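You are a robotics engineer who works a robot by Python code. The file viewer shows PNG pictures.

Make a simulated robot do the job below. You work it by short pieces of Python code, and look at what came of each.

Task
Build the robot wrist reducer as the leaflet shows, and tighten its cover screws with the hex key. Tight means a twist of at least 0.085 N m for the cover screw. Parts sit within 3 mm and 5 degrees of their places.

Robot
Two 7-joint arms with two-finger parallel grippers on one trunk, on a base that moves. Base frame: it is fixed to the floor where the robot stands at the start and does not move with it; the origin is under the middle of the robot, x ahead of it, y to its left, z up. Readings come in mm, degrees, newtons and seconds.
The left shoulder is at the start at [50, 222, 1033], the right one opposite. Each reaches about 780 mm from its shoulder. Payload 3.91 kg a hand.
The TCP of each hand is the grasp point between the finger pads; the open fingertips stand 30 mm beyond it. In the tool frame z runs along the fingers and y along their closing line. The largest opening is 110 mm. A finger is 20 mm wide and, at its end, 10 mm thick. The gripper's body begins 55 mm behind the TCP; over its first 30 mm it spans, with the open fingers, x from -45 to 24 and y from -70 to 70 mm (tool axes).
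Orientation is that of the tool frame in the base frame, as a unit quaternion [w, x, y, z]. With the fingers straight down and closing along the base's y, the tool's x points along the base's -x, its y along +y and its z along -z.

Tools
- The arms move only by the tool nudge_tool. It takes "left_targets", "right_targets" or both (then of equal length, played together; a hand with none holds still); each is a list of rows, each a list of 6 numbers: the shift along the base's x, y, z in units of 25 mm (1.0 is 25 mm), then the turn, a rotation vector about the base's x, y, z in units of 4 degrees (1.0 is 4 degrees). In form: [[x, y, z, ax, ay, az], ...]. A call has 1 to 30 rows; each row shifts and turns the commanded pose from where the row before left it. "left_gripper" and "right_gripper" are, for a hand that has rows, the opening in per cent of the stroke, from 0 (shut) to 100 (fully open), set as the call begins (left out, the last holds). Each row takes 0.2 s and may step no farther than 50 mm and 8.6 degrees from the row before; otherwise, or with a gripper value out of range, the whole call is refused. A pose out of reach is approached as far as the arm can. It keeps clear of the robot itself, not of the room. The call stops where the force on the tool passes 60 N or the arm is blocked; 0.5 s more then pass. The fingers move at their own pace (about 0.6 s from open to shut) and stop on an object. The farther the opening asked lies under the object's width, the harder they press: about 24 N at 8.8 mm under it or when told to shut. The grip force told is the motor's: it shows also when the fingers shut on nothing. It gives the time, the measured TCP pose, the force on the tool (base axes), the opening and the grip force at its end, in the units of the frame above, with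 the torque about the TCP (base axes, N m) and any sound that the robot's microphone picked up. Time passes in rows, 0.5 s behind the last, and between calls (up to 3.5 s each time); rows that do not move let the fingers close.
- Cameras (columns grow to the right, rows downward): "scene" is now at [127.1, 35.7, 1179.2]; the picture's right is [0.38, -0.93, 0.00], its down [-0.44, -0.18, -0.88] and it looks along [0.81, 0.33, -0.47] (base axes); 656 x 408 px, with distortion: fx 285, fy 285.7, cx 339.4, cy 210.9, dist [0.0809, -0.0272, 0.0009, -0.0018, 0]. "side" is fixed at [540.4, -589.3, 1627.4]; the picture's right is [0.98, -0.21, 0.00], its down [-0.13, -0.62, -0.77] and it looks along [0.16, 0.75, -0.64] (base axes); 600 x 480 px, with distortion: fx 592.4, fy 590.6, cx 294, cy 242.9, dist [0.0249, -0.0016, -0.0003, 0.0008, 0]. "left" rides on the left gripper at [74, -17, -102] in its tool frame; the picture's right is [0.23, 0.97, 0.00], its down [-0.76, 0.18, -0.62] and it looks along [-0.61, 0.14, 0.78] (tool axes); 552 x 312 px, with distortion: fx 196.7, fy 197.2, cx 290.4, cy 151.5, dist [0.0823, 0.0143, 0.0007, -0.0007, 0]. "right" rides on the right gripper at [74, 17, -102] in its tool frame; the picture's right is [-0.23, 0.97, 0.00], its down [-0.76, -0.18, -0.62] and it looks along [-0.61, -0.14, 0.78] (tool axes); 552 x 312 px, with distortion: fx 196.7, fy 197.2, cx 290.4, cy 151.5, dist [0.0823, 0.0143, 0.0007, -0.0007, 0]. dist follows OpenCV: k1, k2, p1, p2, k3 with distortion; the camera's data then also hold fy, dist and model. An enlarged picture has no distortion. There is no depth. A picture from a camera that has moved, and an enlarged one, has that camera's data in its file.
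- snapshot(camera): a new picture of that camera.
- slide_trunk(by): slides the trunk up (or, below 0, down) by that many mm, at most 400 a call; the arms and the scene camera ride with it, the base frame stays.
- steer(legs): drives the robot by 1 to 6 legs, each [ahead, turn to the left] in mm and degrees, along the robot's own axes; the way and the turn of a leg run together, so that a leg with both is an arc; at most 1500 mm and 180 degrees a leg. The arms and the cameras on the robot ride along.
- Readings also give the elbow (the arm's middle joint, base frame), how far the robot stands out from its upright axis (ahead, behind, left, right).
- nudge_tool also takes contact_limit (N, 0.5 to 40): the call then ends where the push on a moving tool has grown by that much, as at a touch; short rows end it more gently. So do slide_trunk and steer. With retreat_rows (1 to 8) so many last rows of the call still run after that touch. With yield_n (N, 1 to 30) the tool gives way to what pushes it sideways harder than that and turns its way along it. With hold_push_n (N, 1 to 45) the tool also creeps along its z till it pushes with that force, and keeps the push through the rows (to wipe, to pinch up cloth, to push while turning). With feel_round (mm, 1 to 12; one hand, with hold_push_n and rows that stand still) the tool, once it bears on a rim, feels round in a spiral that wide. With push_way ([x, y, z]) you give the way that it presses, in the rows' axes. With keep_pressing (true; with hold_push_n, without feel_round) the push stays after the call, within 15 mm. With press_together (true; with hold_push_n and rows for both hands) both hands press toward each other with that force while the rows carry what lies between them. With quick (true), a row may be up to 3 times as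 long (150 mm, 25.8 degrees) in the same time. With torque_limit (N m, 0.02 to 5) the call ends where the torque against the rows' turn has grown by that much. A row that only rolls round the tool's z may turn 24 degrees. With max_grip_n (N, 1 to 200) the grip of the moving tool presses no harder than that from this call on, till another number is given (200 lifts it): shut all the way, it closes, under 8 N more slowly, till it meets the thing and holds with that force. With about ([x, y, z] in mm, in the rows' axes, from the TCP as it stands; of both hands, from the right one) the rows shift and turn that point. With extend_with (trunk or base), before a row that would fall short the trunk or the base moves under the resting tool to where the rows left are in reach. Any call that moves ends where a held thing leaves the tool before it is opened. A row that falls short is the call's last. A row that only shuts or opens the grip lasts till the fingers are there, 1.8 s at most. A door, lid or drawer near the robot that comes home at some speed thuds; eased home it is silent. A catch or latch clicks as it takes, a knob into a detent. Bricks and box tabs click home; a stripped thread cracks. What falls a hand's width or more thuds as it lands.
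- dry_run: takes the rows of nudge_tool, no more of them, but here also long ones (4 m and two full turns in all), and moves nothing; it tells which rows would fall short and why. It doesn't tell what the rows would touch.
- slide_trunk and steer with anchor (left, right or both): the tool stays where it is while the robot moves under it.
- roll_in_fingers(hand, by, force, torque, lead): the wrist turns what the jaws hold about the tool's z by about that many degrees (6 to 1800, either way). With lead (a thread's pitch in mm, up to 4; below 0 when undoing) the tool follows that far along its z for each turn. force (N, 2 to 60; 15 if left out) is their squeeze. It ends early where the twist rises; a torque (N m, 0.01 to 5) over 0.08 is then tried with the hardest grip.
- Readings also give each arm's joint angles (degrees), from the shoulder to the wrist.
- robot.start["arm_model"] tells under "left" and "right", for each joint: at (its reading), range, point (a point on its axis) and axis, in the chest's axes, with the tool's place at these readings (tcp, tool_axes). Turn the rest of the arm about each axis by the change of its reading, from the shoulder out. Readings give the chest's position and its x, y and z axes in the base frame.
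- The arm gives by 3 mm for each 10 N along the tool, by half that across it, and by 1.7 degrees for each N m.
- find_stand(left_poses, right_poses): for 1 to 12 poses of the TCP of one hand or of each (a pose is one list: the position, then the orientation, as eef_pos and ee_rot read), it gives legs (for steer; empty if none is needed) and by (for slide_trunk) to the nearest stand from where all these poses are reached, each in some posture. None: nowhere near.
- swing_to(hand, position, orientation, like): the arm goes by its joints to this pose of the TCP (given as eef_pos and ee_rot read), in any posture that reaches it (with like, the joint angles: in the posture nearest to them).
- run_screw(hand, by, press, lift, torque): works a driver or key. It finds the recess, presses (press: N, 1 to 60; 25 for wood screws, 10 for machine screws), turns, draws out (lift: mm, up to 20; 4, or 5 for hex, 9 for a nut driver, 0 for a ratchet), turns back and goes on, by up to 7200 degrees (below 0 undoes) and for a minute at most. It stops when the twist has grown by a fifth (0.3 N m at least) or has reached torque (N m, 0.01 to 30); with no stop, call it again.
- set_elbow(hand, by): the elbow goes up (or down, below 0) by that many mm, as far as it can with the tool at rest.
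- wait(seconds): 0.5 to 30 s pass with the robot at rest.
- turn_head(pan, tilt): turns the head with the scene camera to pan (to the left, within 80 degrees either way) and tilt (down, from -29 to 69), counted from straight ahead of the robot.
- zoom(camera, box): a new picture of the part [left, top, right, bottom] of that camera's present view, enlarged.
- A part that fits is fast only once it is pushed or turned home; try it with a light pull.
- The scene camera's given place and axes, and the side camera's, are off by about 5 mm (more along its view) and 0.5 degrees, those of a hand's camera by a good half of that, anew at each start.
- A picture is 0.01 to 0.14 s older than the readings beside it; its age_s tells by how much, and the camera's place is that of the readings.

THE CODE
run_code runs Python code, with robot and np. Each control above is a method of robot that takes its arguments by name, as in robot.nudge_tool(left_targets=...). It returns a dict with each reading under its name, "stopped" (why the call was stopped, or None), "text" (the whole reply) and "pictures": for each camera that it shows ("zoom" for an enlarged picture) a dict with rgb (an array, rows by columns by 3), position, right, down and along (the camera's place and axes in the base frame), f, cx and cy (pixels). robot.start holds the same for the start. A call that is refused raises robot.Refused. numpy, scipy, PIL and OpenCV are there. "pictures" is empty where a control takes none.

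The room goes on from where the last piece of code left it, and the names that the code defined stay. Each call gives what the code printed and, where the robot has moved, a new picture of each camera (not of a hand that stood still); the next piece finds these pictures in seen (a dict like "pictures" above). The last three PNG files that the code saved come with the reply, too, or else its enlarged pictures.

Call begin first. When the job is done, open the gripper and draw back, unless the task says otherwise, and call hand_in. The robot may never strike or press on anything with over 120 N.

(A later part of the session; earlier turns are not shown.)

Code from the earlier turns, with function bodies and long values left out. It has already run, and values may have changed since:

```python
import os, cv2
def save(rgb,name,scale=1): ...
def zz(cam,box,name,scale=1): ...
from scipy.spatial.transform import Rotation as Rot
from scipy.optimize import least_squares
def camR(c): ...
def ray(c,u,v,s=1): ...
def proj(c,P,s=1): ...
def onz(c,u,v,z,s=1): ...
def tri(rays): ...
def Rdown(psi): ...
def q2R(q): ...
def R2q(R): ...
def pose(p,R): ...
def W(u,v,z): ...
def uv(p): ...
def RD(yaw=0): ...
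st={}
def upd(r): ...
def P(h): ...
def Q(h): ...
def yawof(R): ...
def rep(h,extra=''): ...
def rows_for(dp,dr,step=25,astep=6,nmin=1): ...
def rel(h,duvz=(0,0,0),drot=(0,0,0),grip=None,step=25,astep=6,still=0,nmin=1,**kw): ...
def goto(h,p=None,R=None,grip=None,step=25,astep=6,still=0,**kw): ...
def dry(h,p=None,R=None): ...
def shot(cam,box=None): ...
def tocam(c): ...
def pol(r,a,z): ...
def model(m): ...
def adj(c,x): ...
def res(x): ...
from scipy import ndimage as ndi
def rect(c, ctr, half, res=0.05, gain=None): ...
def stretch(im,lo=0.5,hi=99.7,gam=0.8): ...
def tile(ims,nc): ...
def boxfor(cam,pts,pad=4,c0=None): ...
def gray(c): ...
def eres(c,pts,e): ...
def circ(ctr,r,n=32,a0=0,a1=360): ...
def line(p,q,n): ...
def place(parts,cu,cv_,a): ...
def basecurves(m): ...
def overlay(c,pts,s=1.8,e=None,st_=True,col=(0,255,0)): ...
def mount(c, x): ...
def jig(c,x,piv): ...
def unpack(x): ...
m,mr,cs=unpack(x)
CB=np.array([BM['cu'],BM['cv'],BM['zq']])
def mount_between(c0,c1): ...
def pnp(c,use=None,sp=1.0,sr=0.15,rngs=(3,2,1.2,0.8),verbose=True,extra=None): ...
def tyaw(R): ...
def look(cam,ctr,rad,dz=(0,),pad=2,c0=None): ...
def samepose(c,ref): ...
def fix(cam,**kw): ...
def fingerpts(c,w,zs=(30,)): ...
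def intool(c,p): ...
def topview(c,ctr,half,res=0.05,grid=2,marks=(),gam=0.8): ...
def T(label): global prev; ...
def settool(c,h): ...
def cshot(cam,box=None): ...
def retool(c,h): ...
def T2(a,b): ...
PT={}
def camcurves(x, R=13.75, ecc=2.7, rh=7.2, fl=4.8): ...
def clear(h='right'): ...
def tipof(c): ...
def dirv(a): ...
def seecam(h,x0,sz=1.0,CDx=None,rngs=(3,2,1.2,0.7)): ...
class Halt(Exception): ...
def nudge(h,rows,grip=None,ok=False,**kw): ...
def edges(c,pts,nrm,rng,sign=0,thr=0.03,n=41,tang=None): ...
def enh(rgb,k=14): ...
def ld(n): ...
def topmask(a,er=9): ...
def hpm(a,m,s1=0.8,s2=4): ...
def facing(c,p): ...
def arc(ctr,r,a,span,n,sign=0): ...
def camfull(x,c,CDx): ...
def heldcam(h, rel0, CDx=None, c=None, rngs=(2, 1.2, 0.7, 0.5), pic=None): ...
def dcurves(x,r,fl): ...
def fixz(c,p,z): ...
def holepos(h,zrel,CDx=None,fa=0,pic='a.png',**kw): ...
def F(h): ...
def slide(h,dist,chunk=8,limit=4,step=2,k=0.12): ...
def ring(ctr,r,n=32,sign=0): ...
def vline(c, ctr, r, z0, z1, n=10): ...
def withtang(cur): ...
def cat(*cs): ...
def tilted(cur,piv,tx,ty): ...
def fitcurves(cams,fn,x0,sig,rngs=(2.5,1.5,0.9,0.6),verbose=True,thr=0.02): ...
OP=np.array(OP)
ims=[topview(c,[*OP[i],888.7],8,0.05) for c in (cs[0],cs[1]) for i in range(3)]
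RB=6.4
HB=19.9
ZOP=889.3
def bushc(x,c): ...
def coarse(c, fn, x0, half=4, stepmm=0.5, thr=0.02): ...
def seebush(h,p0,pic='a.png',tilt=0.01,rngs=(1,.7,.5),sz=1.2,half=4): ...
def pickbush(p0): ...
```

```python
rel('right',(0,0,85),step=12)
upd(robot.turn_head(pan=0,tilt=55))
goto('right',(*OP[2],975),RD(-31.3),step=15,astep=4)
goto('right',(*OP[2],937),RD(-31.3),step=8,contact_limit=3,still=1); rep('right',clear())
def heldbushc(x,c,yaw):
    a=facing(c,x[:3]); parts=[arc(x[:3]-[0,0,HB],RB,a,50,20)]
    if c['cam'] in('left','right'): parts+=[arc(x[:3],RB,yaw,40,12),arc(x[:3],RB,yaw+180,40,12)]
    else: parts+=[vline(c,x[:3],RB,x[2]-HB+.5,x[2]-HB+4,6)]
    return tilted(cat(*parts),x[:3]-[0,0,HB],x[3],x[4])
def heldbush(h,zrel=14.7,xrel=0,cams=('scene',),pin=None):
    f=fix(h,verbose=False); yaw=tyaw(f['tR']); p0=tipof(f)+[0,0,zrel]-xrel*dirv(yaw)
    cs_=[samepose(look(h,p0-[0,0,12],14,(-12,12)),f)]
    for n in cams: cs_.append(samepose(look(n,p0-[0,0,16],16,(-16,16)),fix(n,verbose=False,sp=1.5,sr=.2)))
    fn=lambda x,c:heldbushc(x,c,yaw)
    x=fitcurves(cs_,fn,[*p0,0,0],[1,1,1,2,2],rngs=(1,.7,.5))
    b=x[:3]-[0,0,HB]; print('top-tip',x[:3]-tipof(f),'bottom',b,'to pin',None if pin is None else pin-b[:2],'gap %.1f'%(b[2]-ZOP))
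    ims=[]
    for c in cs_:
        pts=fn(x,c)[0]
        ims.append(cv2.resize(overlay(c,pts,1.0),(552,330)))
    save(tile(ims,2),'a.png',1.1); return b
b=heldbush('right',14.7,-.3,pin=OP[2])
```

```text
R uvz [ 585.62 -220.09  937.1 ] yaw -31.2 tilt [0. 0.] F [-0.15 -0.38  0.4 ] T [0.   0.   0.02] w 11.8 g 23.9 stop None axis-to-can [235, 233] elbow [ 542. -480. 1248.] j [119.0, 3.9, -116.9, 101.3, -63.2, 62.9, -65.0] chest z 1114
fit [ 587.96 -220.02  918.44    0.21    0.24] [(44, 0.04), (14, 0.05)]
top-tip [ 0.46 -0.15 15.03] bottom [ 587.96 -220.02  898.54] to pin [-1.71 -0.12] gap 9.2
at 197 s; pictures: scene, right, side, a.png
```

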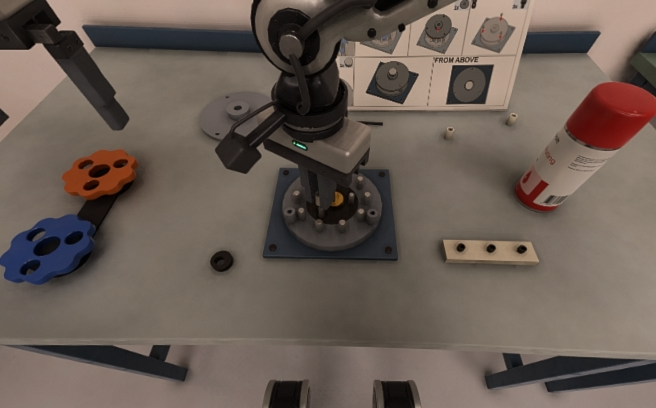

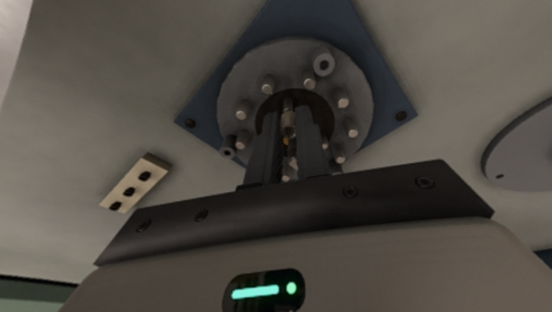

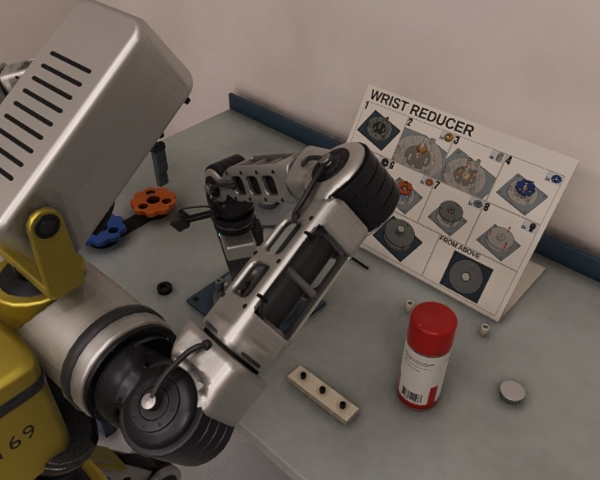

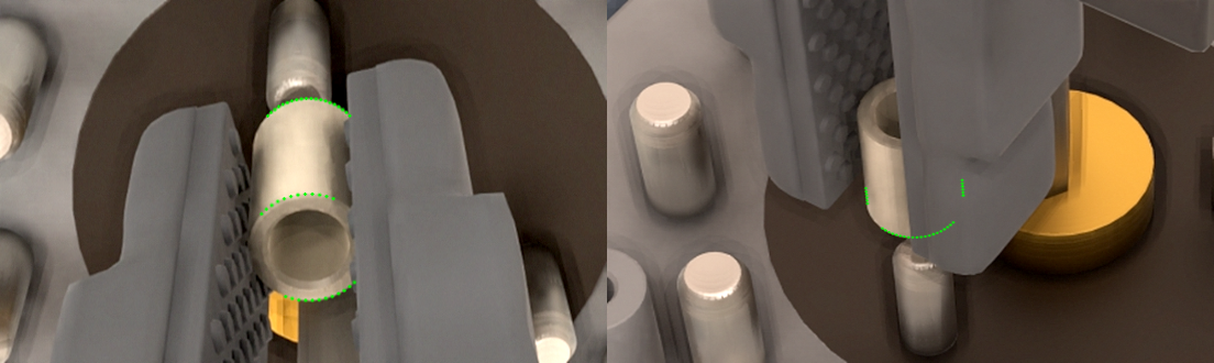

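```python
def putbush(pin,b,zrel=15,xrel=-.4,cams=('scene',)):
    for i in range(4):
        e=pin-b[:2]; gap=b[2]-ZOP
        if gap<3.2 and np.linalg.norm(e)<0.7: break
        g=1.0 if i==0 else 0.7
        rel('right',(g*e[0],g*e[1],min(0,1.8-gap)),step=3,contact_limit=3,still=1)
        b=heldbush('right',zrel,xrel,cams,pin=pin)
    e=pin-b[:2]
    r=rel('right',(.5*e[0],.5*e[1],-(b[2]-ZOP)-6),step=0.8,contact_limit=3,still=2,ok=True); rep('right')
    b=heldbush('right',zrel,xrel,(),pin=pin)
    if r['stopped'] or b[2]>ZOP-4.5: return False
    if not slide('right',b[2]-868-2,chunk=7,limit=3.5): return False
    rel('right',(0,0,-3.5),step=0.7,contact_limit=2.5,still=2,ok=True); rep('right')
    b=heldbush('right',zrel,xrel,(),pin=pin); return b[2]<869.2
print(putbush(OP[2],b))
```

```text
fit [ 585.94 -220.17  911.32    0.35    0.06] [(44, 0.03), (14, 0.06)]
top-tip [ 0.44 -0.1  15.11] bottom [ 585.94 -220.17  891.42] to pin [0.31 0.03] gap 2.1
STOPPED stopped in row 12 (right hand): the force on the tool changed by as much as was asked; the commanded pose now lies on the row's line, as far along as the tool got
R uvz [ 584.93 -221.56  921.7 ] yaw -31.2 tilt [0.32 0.06] F [ 0.95 -1.42 -1.  ] T [-0.02 -0.04  0.01] w 11.8 g 23.7 stop stopped in row 12 (right hand): the force on the tool changed by as much as was asked; the commanded pose now lies on the row's line, as far along as the tool got 
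fit [ 586.17 -220.4   903.74    0.07   -0.13] [(44, 0.05)]
top-tip [ 0.59 -0.26 14.87] bottom [ 586.17 -220.4   883.84] to pin [0.08 0.27] gap -5.5
False
at 201 s; pictures: scene, right, side, a.png
```

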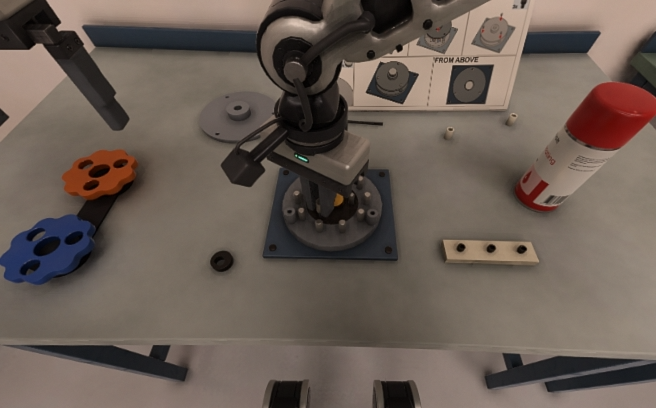

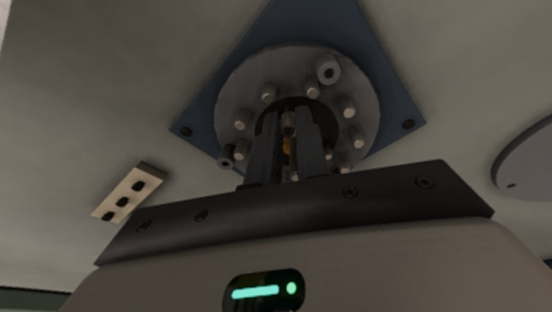

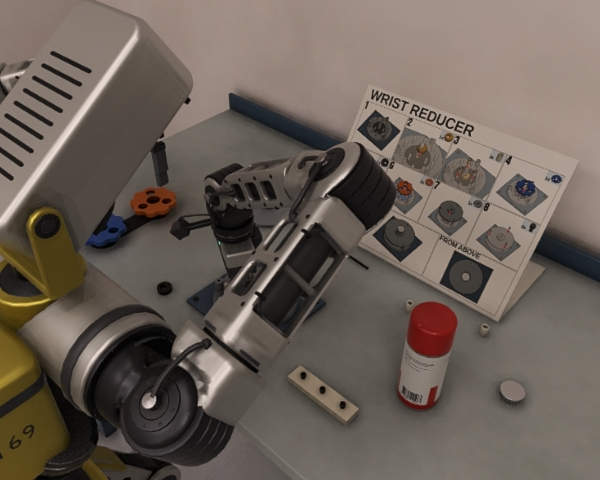

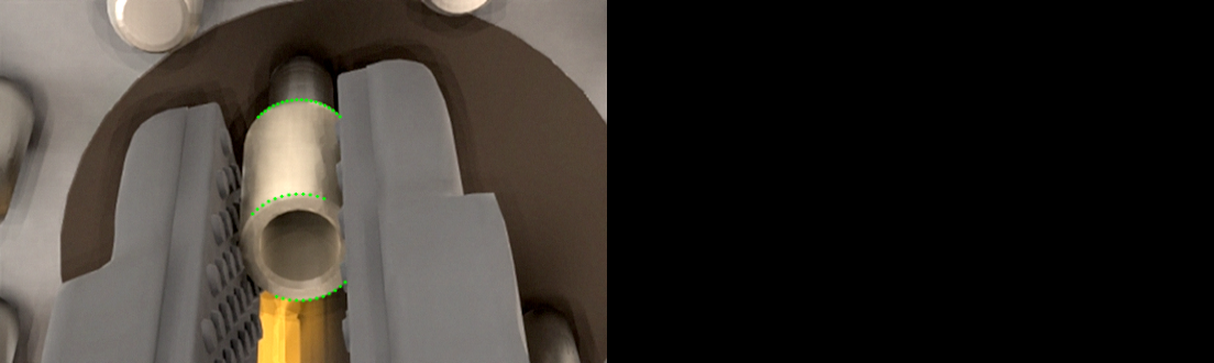

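```python
def seatbush(pin,b,zrel=15,xrel=-.4):
    if not slide('right',b[2]-868-2,chunk=7,limit=6): return False
    rel('right',(0,0,-3.2),step=0.7,contact_limit=4,still=2,ok=True); rep('right')
    b=heldbush('right',zrel,xrel,(),pin=pin); return b[2]<869.2
ok=seatbush(OP[2],np.array([586.17,-220.4,883.84])); print(ok)
if ok:
    rel('right',grip=16,nmin=3); rep('right')
    rel('right',(0,0,70),step=10,contact_limit=5); rep('right')
    c=samepose(look('scene',[CB[0],CB[1],880],45),fix('scene',sp=1.5,sr=.2)); save(c['rgb'],'b.png',1.4)
```

```text
R uvz [ 584.71 -219.81  914.7 ] yaw -31.2 tilt [0.32 0.06] F [ 0.62  1.03 -0.3 ] T [ 0.01  0.01 -0.02] w 11.8 g 24.2 stop None 
R uvz [ 585.58 -220.31  908.1 ] yaw -31.2 tilt [ 0.25 -0.03] F [-0.36  0.01  1.1 ] T [ 0.01  0.01 -0.01] w 11.8 g 24.0 stop None 
R uvz [ 584.12 -220.12  907.3 ] yaw -31.2 tilt [ 0.25 -0.03] F [ 0.38 -1.01  1.3 ] T [-0.    0.03  0.  ] w 11.8 g 23.8 stop None 
fit [ 586.18 -220.41  887.68    0.29    0.45] [(44, 0.06)]
top-tip [ 0.54 -0.28 14.81] bottom [ 586.18 -220.41  867.78] to pin [0.06 0.28] gap -21.5
True
R uvz [ 586.46 -220.45  905.6 ] yaw -31.2 tilt [ 0.25 -0.03] F [-0.16  0.12  1.2 ] T [-0.03 -0.03  0.01] w 17.8 g 0.0 stop None 
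R uvz [ 584.13 -220.62  975.8 ] yaw -31.2 tilt [0.32 0.06] F [-0.44  0.07  0.1 ] T [-0.02  0.    0.01] w 17.8 g 0.0 stop None 
pnp scene [-0.    0.02  0.55 -0.01 -0.01 -0.02] n 325 med 0.13
at 210 s; pictures: scene, right, side, a.png, b.png
```

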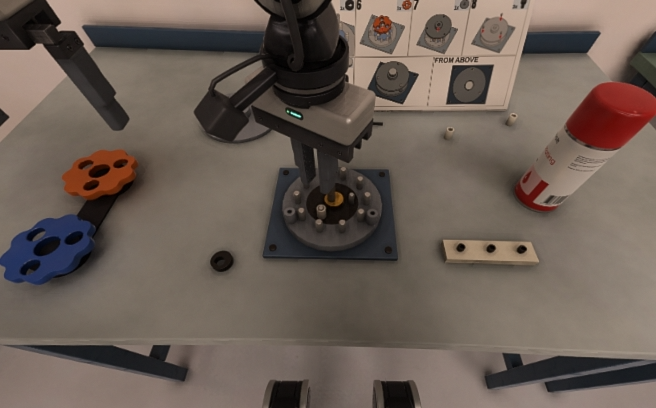

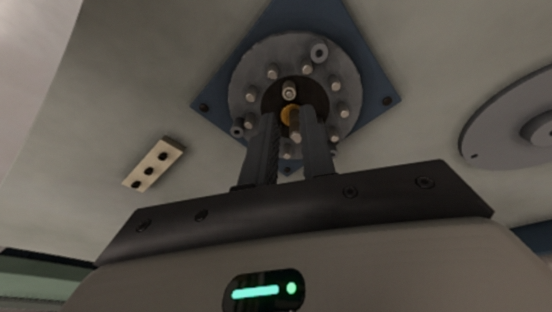

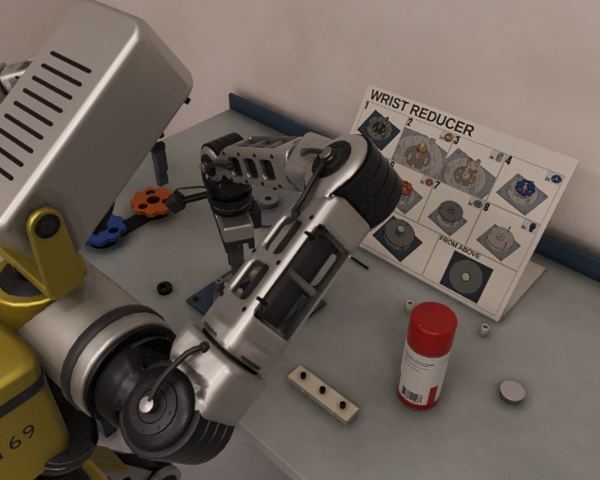

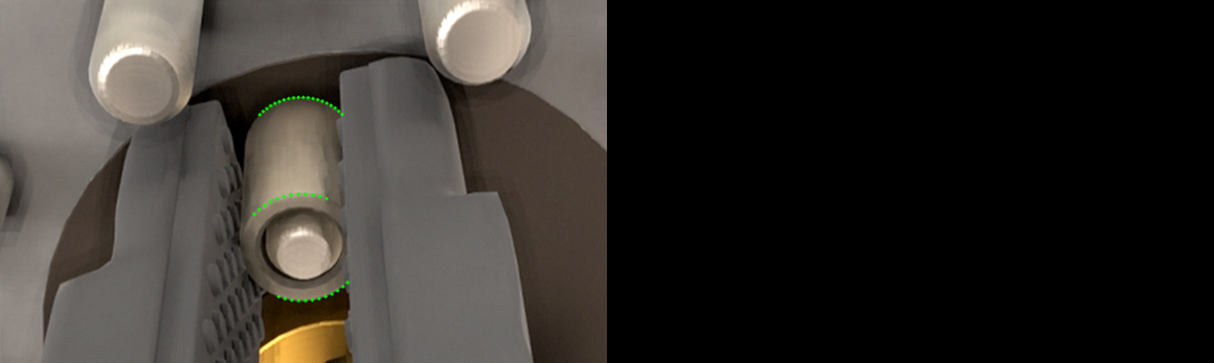

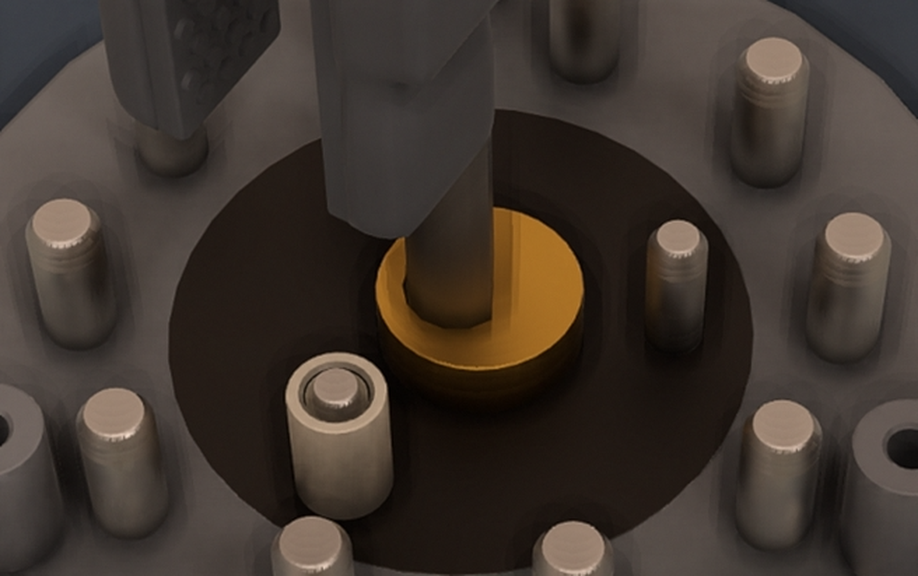

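```python
def pickbush(p0):
    c,x,d=seebush('right',p0)
    rel('right',(d[0],d[1],d[2]+2),step=6,contact_limit=4,still=1)
    c,x,d=seebush('right',p0)
    rel('right',(.6*d[0],.6*d[1],d[2]-15),step=4,contact_limit=4,still=1); rep('right',clear())
    c,x,d=seebush('right',p0); xr=float(-d@dirv(tyaw(c['tR'])))
    rel('right',grip=0,nmin=3); rep('right')
    rel('right',(0,0,6),step=3,still=1); return d[2],xr
goto('right',(740,-400,975),RD(-45),grip=28)
goto('right',(782,-453,915),RD(-45),still=1); rep('right',clear())
zr,xr=pickbush(PT['b2']); print(zr,xr)
rel('right',(0,0,85),step=12)
goto('right',(*OP[0],975),RD(-91.3),step=15,astep=4)
goto('right',(*OP[0],937),RD(-91.3),step=8,contact_limit=4,still=1); rep('right',clear())
b=heldbush('right',zr,xr,pin=OP[0])
```

```text
R uvz [ 783.78 -451.39  915.7 ] yaw -45.1 tilt [0. 0.] F [0.26 1.05 0.4 ] T [-0.    0.01 -0.01] w 31.1 g 0.1 stop None axis-to-can [169, 117] elbow [ 542. -586. 1185.] j [107.8, 25.4, -125.3, 68.0, -63.7, 72.2, -101.6] chest z 1112
fit [ 783.06 -450.41  866.56    0.     -0.  ] [(53, 0.11)]
bush top - tip [ -1.45  -0.51 -16.23]
fit [ 782.19 -451.24  866.2     0.      0.  ] [(53, 0.09)]
bush top - tip [ 0.87  0.39 -1.98]
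R uvz [ 782.1  -452.53  884.4 ] yaw -45.1 tilt [0. 0.] F [-0.31 -0.27 -0.1 ] T [-0.04  0.02  0.02] w 31.1 g 0.2 stop None axis-to-can [152, 93] elbow [ 546. -590. 1169.] j [103.6, 26.2, -123.6, 68.3, -67.4, 70.1, -100.4] chest z 1113
fit [ 783.24 -451.17  866.56    0.      0.  ] [(53, 0.06)]
bush top - tip [ 0.52  0.13 13.91]
R uvz [ 782.01 -451.97  885.9 ] yaw -45.1 tilt [ 0.09 -0.07] F [ 0.31  0.27 -0.1 ] T [0.01 0.01 0.02] w 11.7 g 24.4 stop None 
13.912354461370455 -0.27509537337812756
R uvz [ 609.96 -265.9   936.  ] yaw -91.1 tilt [0. 0.] F [ 0.25  0.69 -0.1 ] T [ 0.    0.04 -0.01] w 11.7 g 23.8 stop None axis-to-can [246, 226] elbow [ 531. -508. 1263.] j [122.6, 9.4, -123.8, 103.6, -60.5, 59.3, -12.8] chest z 1113
fit [ 609.68 -265.61  915.02    0.47   -0.26] [(43, 0.03)]
top-tip [ 0.01  0.55 13.68] bottom [ 609.68 -265.61  895.12] to pin [0.84 1.08] gap 5.8
at 226 s; pictures: scene, right, side, a.png
```

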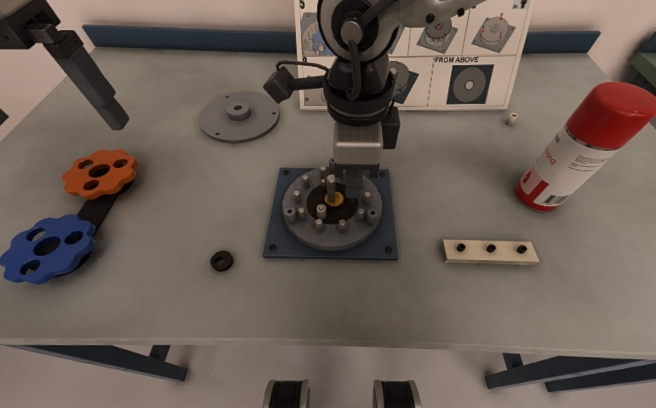

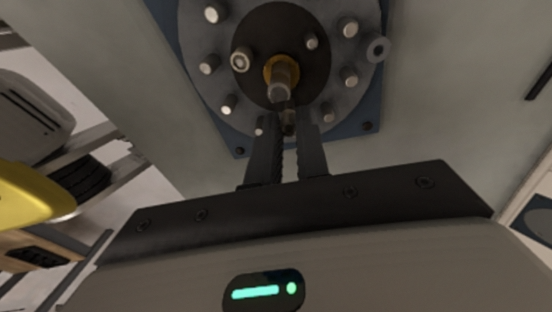

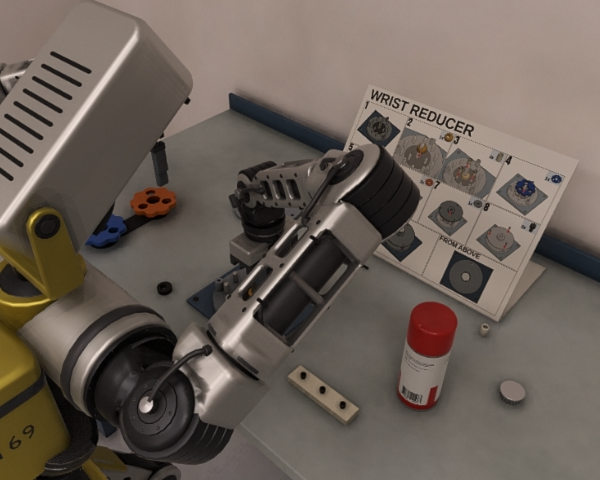

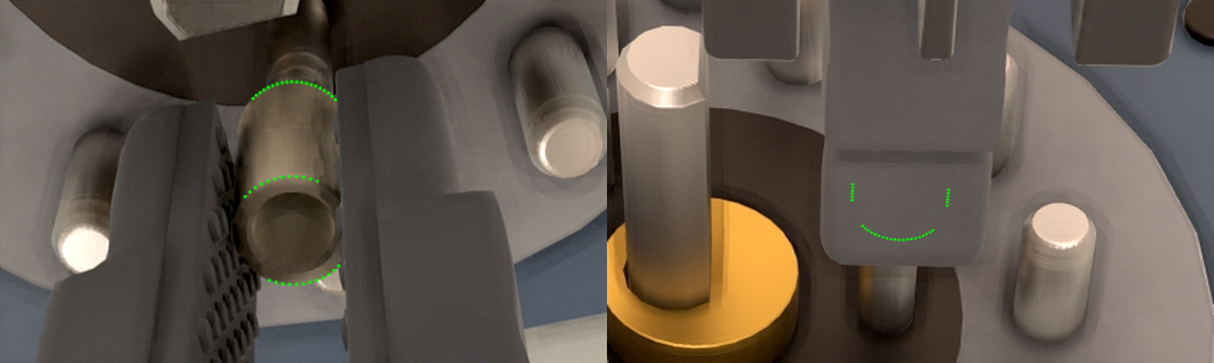

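```python
def putbush(pin,b,zrel,xrel,cams=()):
    for i in range(4):
        e=pin-b[:2]; gap=b[2]-ZOP
        if gap<3.2 and np.linalg.norm(e)<0.7: break
        g=0.9 if i==0 else 0.7
        rel('right',(g*e[0],g*e[1],min(0,1.8-gap)),step=3,contact_limit=4,still=1)
        b=heldbush('right',zrel,xrel,cams,pin=pin)
    e=pin-b[:2]
    r=rel('right',(.5*e[0],.5*e[1],-(b[2]-ZOP)-6),step=0.8,contact_limit=4.5,still=2,ok=True); rep('right')
    b=heldbush('right',zrel,xrel,(),pin=pin)
    if b[2]>ZOP-4: return False
    if not seatbush(pin,b,zrel,xrel): return False
    rel('right',grip=16,nmin=3)
    rel('right',(0,0,70),step=10,contact_limit=5); rep('right')
    c=samepose(look('right',[CB[0],CB[1],880],45),fix('right')); save(c['rgb'],'b.png',1.4); return True
print(putbush(OP[0],b,zr,xr))
```

```text
fit [ 610.1  -264.46  911.35    0.52    0.07] [(44, 0.03)]
top-tip [ 0.    0.55 13.64] bottom [ 610.1  -264.46  891.45] to pin [ 0.42 -0.07] gap 2.2
STOPPED stopped in row 11 (right hand): the force on the tool changed by as much as was asked; the commanded pose now lies on the row's line, as far along as the tool got
R uvz [ 609.4  -265.13  925.8 ] yaw -91.1 tilt [ 0.05 -0.36] F [-0.6  -1.17  0.1 ] T [-0.06 -0.03  0.  ] w 11.7 g 23.7 stop stopped in row 11 (right hand): the force on the tool changed by as much as was asked; the commanded pose now lies on the row's line, as far along as the tool got 
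fit [ 610.31 -264.77  905.75    0.59    0.11] [(44, 0.03)]
top-tip [-0.    0.53 13.65] bottom [ 610.31 -264.77  885.85] to pin [0.22 0.24] gap -3.4
False
at 230 s; pictures: scene, right, side, a.png
```

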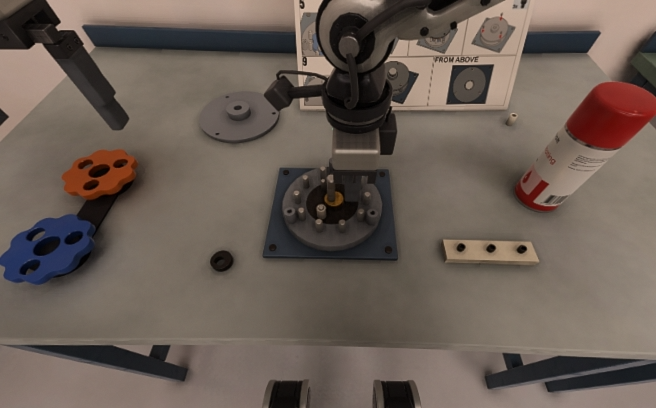

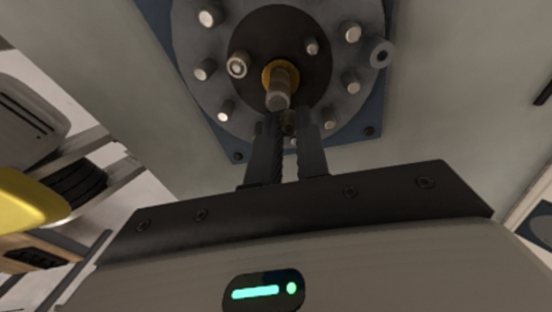

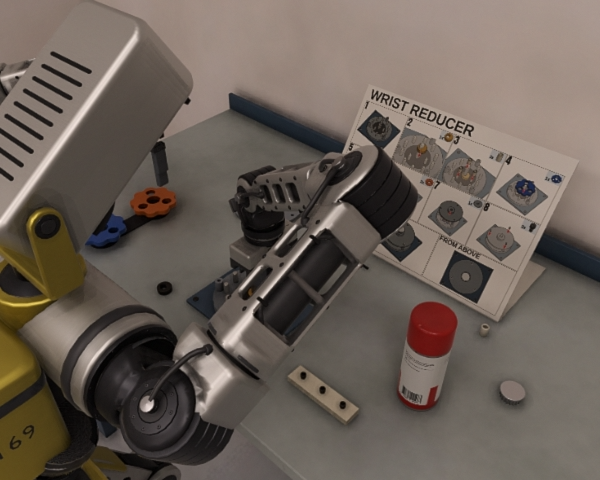

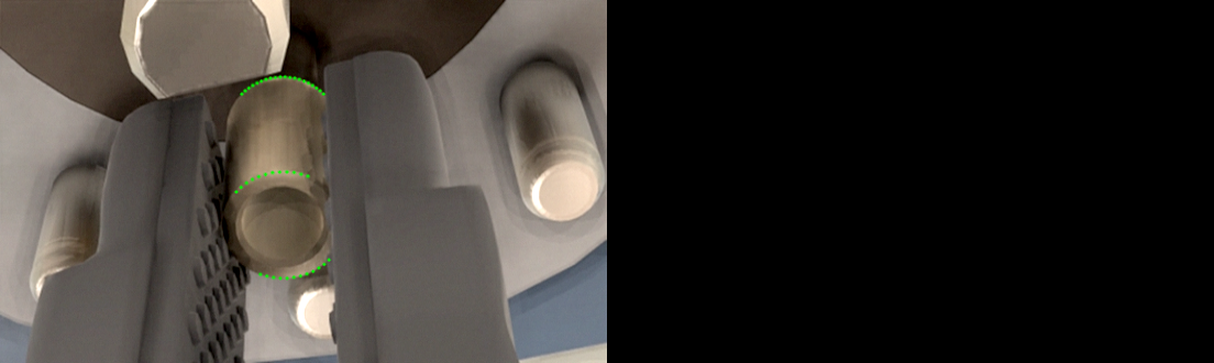

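```python
def finishbush(pin,b,zrel,xrel):
    if not seatbush(pin,b,zrel,xrel): return False
    rel('right',grip=16,nmin=3)
    rel('right',(0,0,70),step=10,contact_limit=5); rep('right')
    c=samepose(look('right',[CB[0],CB[1],880],45),fix('right')); save(c['rgb'],'b.png',1.4); return True
print(finishbush(OP[0],np.array([610.3,-264.8,885.85]),zr,xr))
```

```text
STOPPED stopped in row 3 (right hand): the force on the tool changed by as much as was asked; the commanded pose now lies on the row's line, as far along as the tool got
R uvz [ 609.42 -265.27  925.4 ] yaw -91.1 tilt [-0.1  -0.31] F [-0.98 -1.02 -0.4 ] T [-0.1  -0.02 -0.02] w 11.7 g 23.9 stop stopped in row 3 (right hand): the force on the tool changed by as much as was asked; the commanded pose now lies on the row's line, as far along as the tool got 
False
at 231 s; pictures: scene, side
```

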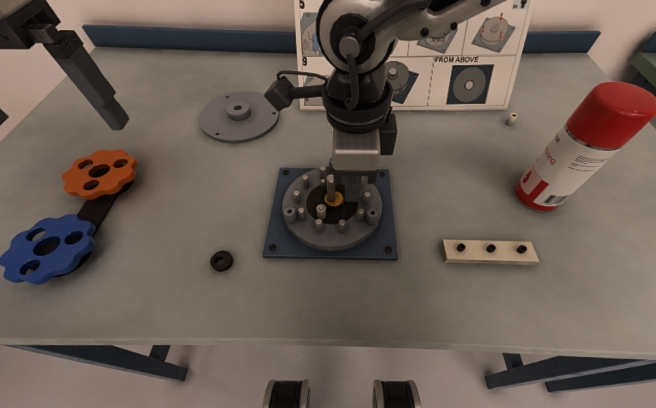

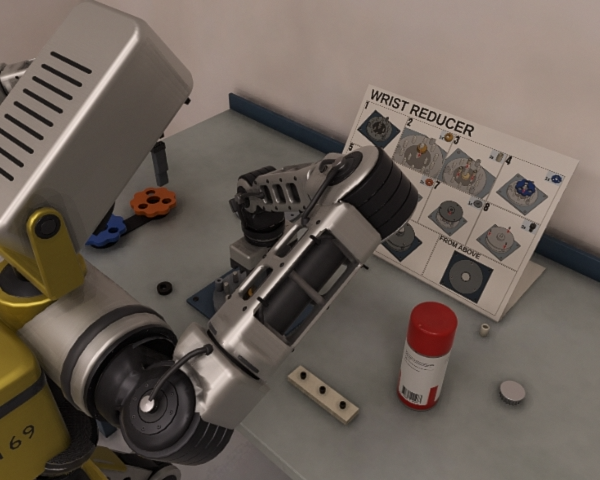

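```python
upd(robot.wait(seconds=1)); rep('right')
rel('right',(-.2,-.6,0.5),still=4); rep('right')
r=rel('right',(0,0,-5),step=0.7,contact_limit=5,still=3,ok=True); rep('right')
b=heldbush('right',zr,xr,(),pin=OP[0])
```

```text
R uvz [ 609.54 -265.11  925.4 ] yaw -91.1 tilt [ 0.   -0.51] F [ 0.84 -2.08 -0.2 ] T [-0.08 -0.06  0.  ] w 11.7 g 24.2 stop None 
R uvz [ 610.24 -264.14  926.8 ] yaw -91.1 tilt [ 0.   -0.26] F [-0.3   0.09 -0.4 ] T [0.02 0.02 0.  ] w 11.7 g 23.9 stop None 
R uvz [ 609.5  -265.33  921.2 ] yaw -91.1 tilt [ 0.   -0.26] F [ 0.08 -0.06  0.2 ] T [0.03 0.05 0.  ] w 11.7 g 23.6 stop None 
fit [ 610.42 -265.23  901.68   -0.37   -0.67] [(41, 0.07)]
top-tip [ 0.21  0.28 13.61] bottom [ 610.42 -265.23  881.78] to pin [0.1 0.7] gap -7.5
at 235 s; pictures: scene, right, side, a.png
```

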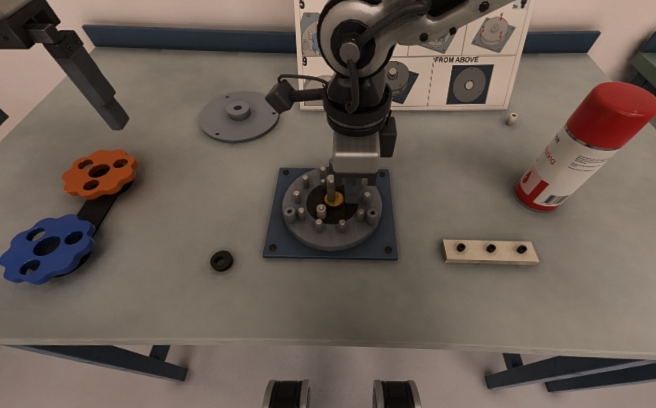

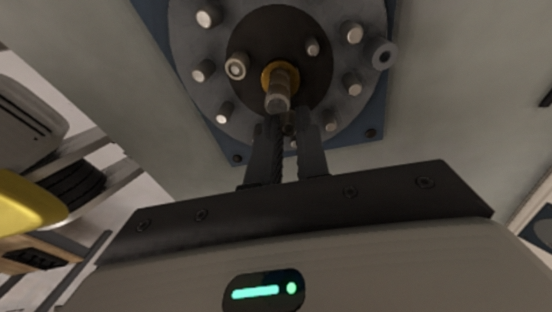

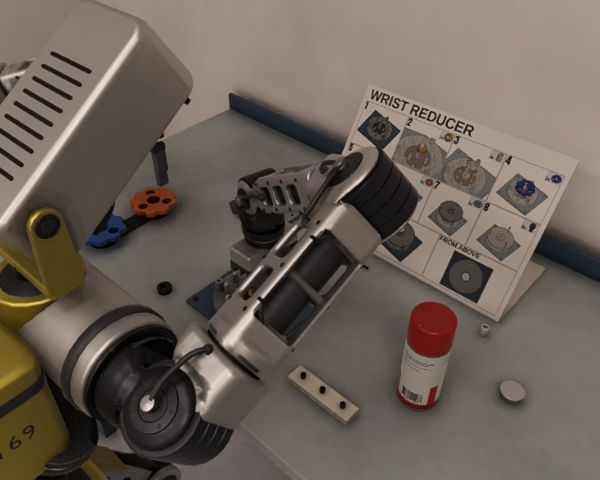

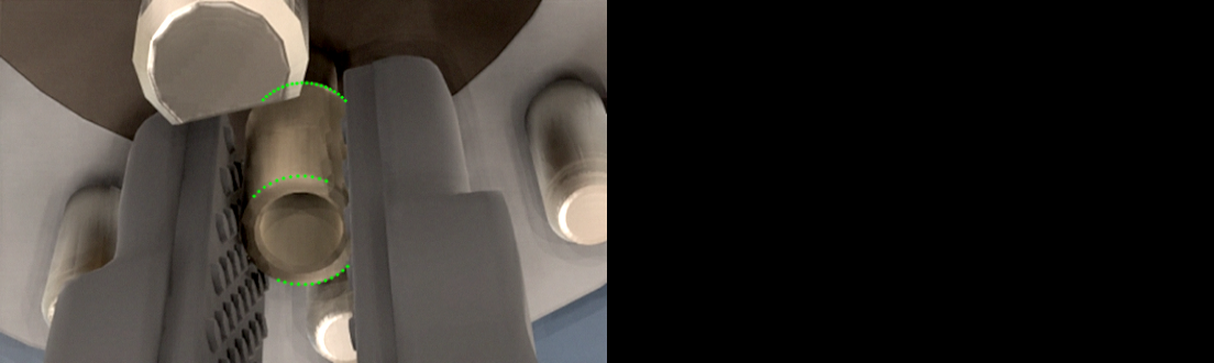

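```python
def seatbush(pin,b,zrel=15,xrel=-.4):
    if not slide('right',b[2]-868-2,chunk=7,limit=6): return False
    rel('right',(0,0,-3.2),step=0.7,contact_limit=4,still=2,ok=True); rep('right')
    f=fix('right',verbose=False); zb=tipof(f)[2]+zrel-HB; print('bottom z',zb); return zb<869.3
ok=finishbush(OP[0],b,zr,xr); print(ok)
if ok:
    goto('right',(760,-420,985),RD(-50),grip=28)
    print(dry('right',(820,-580,985),RD(-45)))
    goto('right',(815,-520,985),RD(-45)); rep('right',clear())
    upd(robot.set_elbow(hand='right',by=25))
    goto('right',(820,-579,950),RD(-45),contact_limit=6); rep('right',clear())
```

```text
R uvz [ 610.19 -264.72  913.4 ] yaw -91.1 tilt [ 0.   -0.26] F [ 1.05 -0.26 -0.3 ] T [-0.    0.01  0.01] w 11.7 g 24.3 stop None 
R uvz [ 610.56 -266.09  909.4 ] yaw -91.2 tilt [ 0.26 -0.26] F [ 3.66 -0.05  0.7 ] T [-0.04 -0.03  0.01] w 11.7 g 23.9 stop None 
R uvz [ 610.24 -265.    907.4 ] yaw -91.1 tilt [-0.05 -0.15] F [0.78 0.06 1.8 ] T [-0.01 -0.02 -0.01] w 11.7 g 24.0 stop None 
bottom z 867.3999856948734
R uvz [ 610.07 -265.74  976.8 ] yaw -91.1 tilt [ 0.1  -0.21] F [-0.06 -0.08 -0.5 ] T [ 0.   -0.03  0.01] w 17.9 g 0.2 stop None 
pnp right [-0.12 -0.48 -1.07  0.    0.01 -0.07] n 211 med 0.14 ('tcp', array([ 610.09, -265.88,  976.93]), 'yaw -91.11')
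True
every row is in reach
R uvz [ 813.24 -518.86  984.4 ] yaw -45.3 tilt [-0.25  0.06] F [0.63 1.39 0.9 ] T [-0.01 -0.03  0.  ] w 30.9 g 0.1 stop None axis-to-can [177, 154] elbow [ 536. -598. 1191.] j [108.3, 27.7, -118.2, 52.3, -65.2, 85.4, -115.1] chest z 1114
R uvz [ 821.82 -580.44  948.4 ] yaw -44.9 tilt [0.24 0.1 ] F [-0.58  0.05 -0.1 ] T [ 0.02 -0.01 -0.02] w 30.9 g 0.0 stop None axis-to-can [160, 126] elbow [ 537. -608. 1170.] j [105.6, 30.1, -124.4, 45.9, -61.8, 81.1, -125.6] chest z 1112
at 251 s; pictures: scene, right, side, b.png
```

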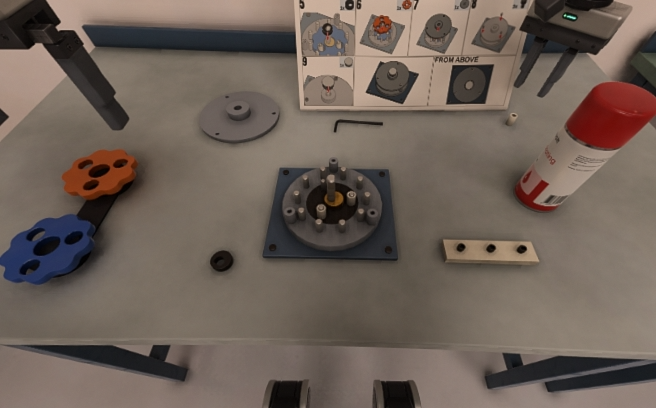

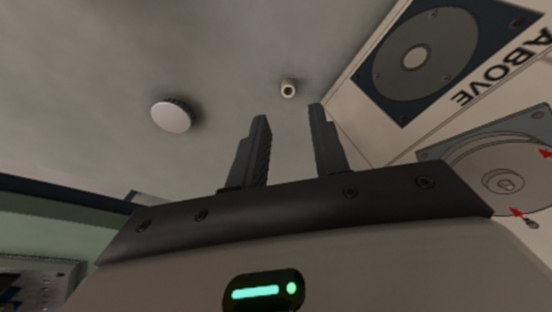

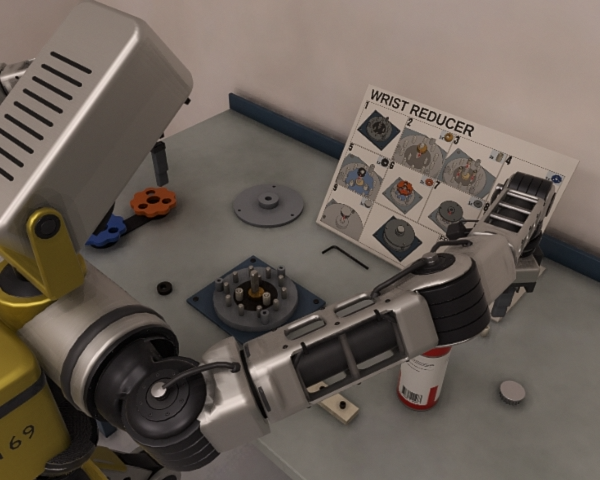

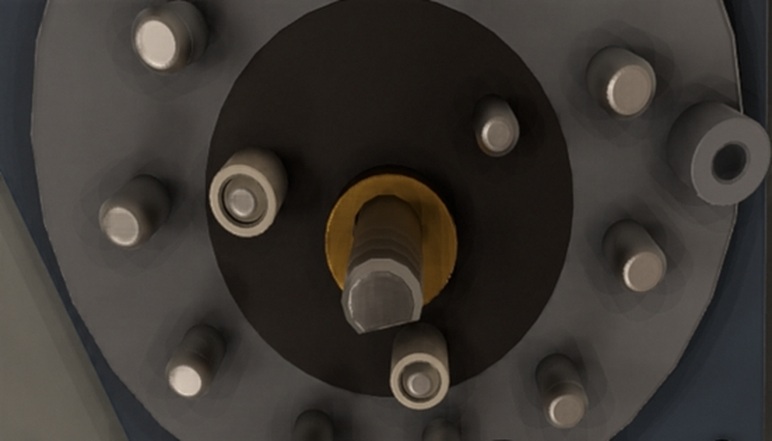

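```python
goto('right',(820,-579,950),RD(-15)); upd(robot.set_elbow(hand='right',by=20))
goto('right',(820,-579,915),RD(-15),contact_limit=5,still=1); rep('right',clear())
zr,xr=pickbush(PT['b3']); print(zr,xr)
```

```text
R uvz [ 819.98 -578.38  917.4 ] yaw -15.0 tilt [-0.15 -0.05] F [ 0.44 -0.07 -0.2 ] T [ 0.03 -0.03  0.03] w 30.9 g 0.1 stop None axis-to-can [154, 108] elbow [ 538. -607. 1164.] j [102.9, 29.7, -126.9, 46.6, -60.4, 77.0, -155.4] chest z 1115
fit [ 818.72 -576.81  866.05    0.      0.  ] [(54, 0.03)]
bush top - tip [ -0.43   1.   -17.91]
fit [ 817.86 -577.33  865.67    0.      0.  ] [(54, 0.06)]
bush top - tip [-0.87 -0.37 -0.55]
R uvz [ 818.19 -578.82  884.4 ] yaw -15.0 tilt [ 0.31 -0.15] F [ 0.5   0.01 -0.6 ] T [ 0.02  0.02 -0.02] w 30.9 g 0.0 stop None axis-to-can [135, 80] elbow [ 538. -614. 1140.] j [98.0, 30.9, -121.7, 47.1, -65.8, 75.0, -154.0] chest z 1112
fit [ 820.49 -577.31  865.95    0.      0.  ] [(54, 0.03)]
bush top - tip [ 0.42  0.56 15.31]
R uvz [ 818.17 -578.68  884.3 ] yaw -15.0 tilt [ 0.31 -0.15] F [ 0.38 -1.01  0.2 ] T [ 0.01  0.01 -0.02] w 11.9 g 24.5 stop None 
15.309469067355963 -0.26338410566353887
at 260 s; pictures: scene, right, side, a.png
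```

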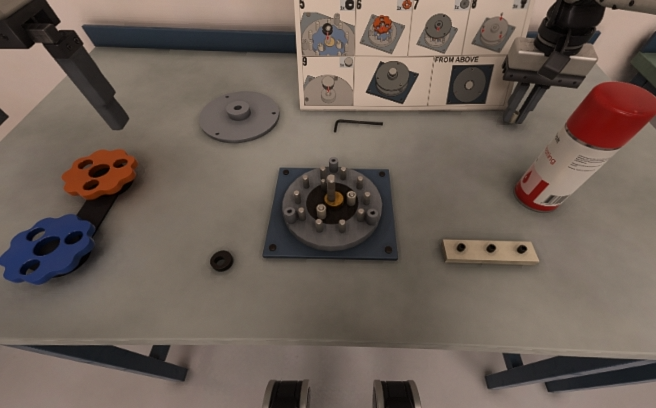

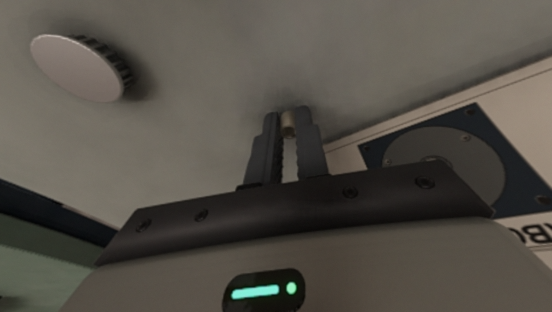

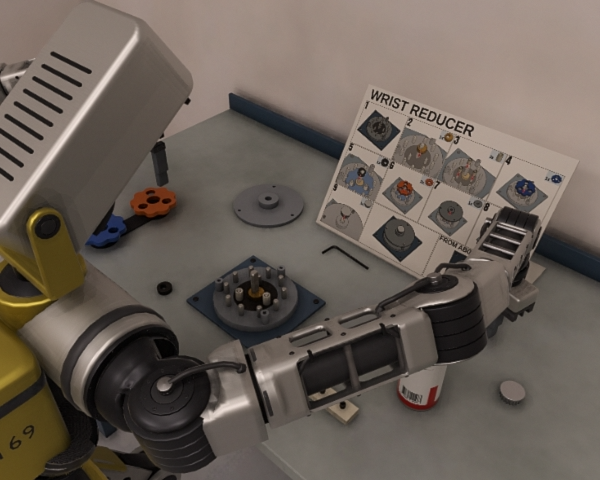

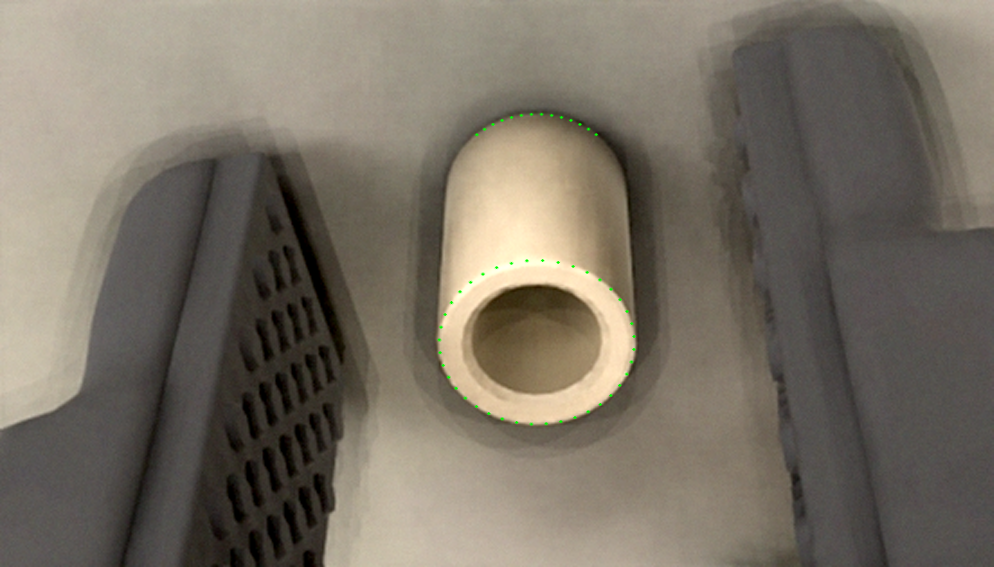

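```python
rel('right',(-5,0,70),step=12)
goto('right',(800,-440,975),RD(-60),step=15,astep=4); rep('right',clear())
goto('right',(*OP[1],978),RD(-151.3),step=15,astep=5)
goto('right',(*OP[1],937),RD(-151.3),step=8,contact_limit=4,still=1); rep('right',clear())
b=heldbush('right',zr,xr,pin=OP[1])
```

```text
R uvz [ 797.51 -439.83  974.2 ] yaw -59.7 tilt [ 0.32 -0.18] F [ 0.18  1.1  -0.6 ] T [-0.02 -0.01 -0.01] w 11.9 g 24.0 stop None axis-to-can [186, 160] elbow [ 544. -568. 1205.] j [111.5, 21.6, -122.7, 60.6, -60.5, 79.9, -89.7] chest z 1111
R uvz [ 637.55 -222.19  936.  ] yaw -151.4 tilt [0.02 0.34] F [0.62 0.17 1.3 ] T [0.03 0.   0.02] w 11.9 g 23.8 stop None axis-to-can [276, 269] elbow [ 521. -437. 1280.] j [126.9, -4.2, -131.6, 90.7, -43.9, 54.9, 36.6] chest z 1113
fit [ 636.2  -221.14  918.99    0.04   -1.17] [(44, 0.08), (28, 0.23)]
top-tip [-0.41 -0.29 14.89] bottom [ 636.2  -221.14  899.09] to pin [ 0.56 -0.13] gap 9.8
at 270 s; pictures: scene, right, side, a.png
```

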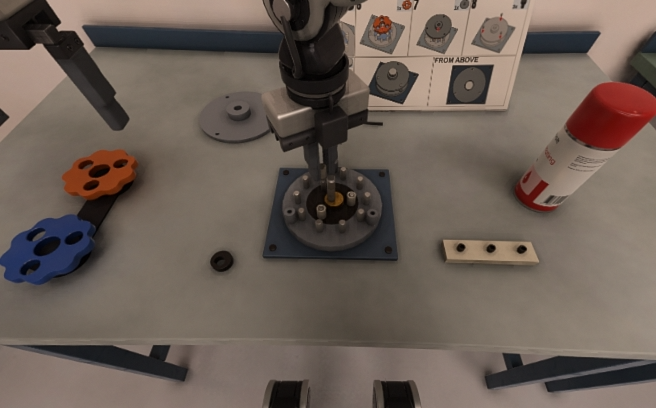

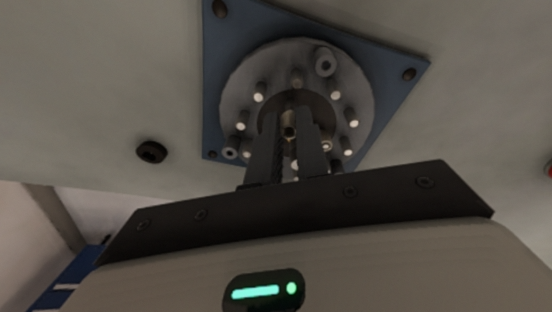

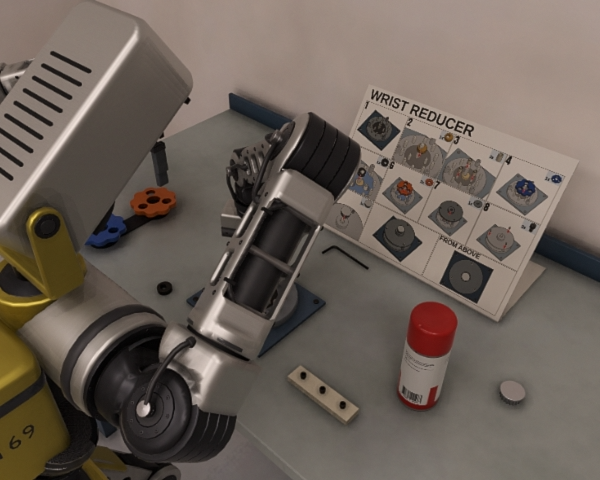

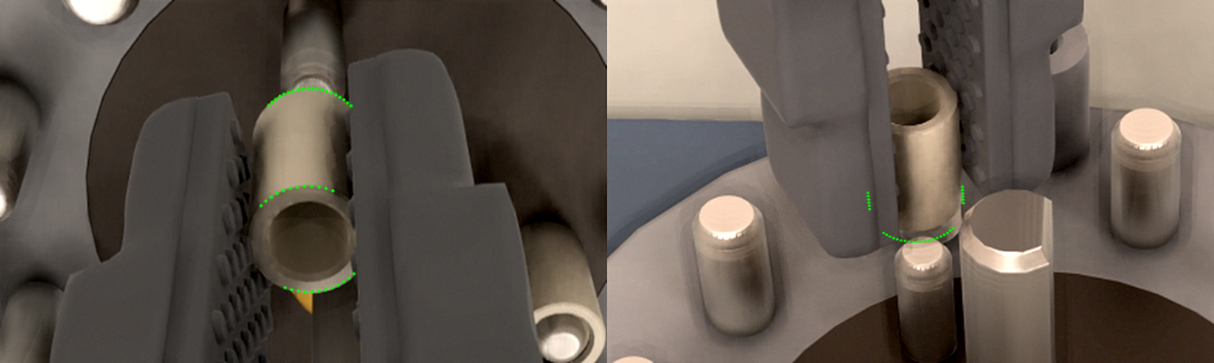

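```python
def Flat(h,lever=0.04):
    # side force at the tip, from force and torque together
    f=F(h); t=uv(np.array(st[h+'_ft_torque'],float)); ft=np.array([-t[1],t[0]])/lever
    return 0.6*f[:2]+0.4*ft
def enter(h,depth,tries=4,limit=4.5):
    z0=uv(P(h))[2]; left=depth
    for i in range(tries):
        r=rel(h,(0,0,-left),step=0.8,contact_limit=limit,still=3,ok=True); rep(h)
        if not r['stopped']: return True
        upd(robot.wait(seconds=1)); fl=Flat(h); left=depth-(z0-uv(P(h))[2]); print('side',fl,'left',left)
        if left<1.0: return True
        if np.linalg.norm(fl)>0.7: d=fl/np.linalg.norm(fl)*0.5; rel(h,(d[0],d[1],0.5),still=2); left+=0.5
        else: return False
    return False
b=heldbush('right',15.4,-.1,(),pin=OP[1]); e=OP[1]-b[:2]
rel('right',(.8*e[0],.8*e[1],1.8-(b[2]-ZOP)),step=3,contact_limit=4,still=1)
b=heldbush('right',15.4,-.1,('scene',),pin=OP[1]); b=heldbush('right',15.4,-.1,(),pin=OP[1]); e=OP[1]-b[:2]
if np.linalg.norm(e)<1.0:
    rel('right',(.5*e[0],.5*e[1],0))
    if enter('right',b[2]-ZOP+7):
        b=heldbush('right',15.4,-.1,(),pin=OP[1]); print(finishbush(OP[1],b,15.4,0))
```

```text
fit [ 636.56 -220.96  919.77    0.22   -0.78] [(41, 0.04)]
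top-tip [-0.05 -0.09 15.66] bottom [ 636.56 -220.96  899.87] to pin [ 0.2  -0.31] gap 10.6
fit [ 637.93 -220.71  911.09    0.2    -0.5 ] [(44, 0.03), (25, 0.12)]
top-tip [ 0.05 -0.04 16.  ] bottom [ 637.93 -220.71  891.19] to pin [-1.17 -0.56] gap 1.9
fit [ 637.77 -220.8   910.76    0.06   -0.66] [(44, 0.02)]
top-tip [-0.11 -0.13 15.66] bottom [ 637.77 -220.8   890.86] to pin [-1.01 -0.47] gap 1.6
at 272 s; pictures: scene, right, side, a.png
```

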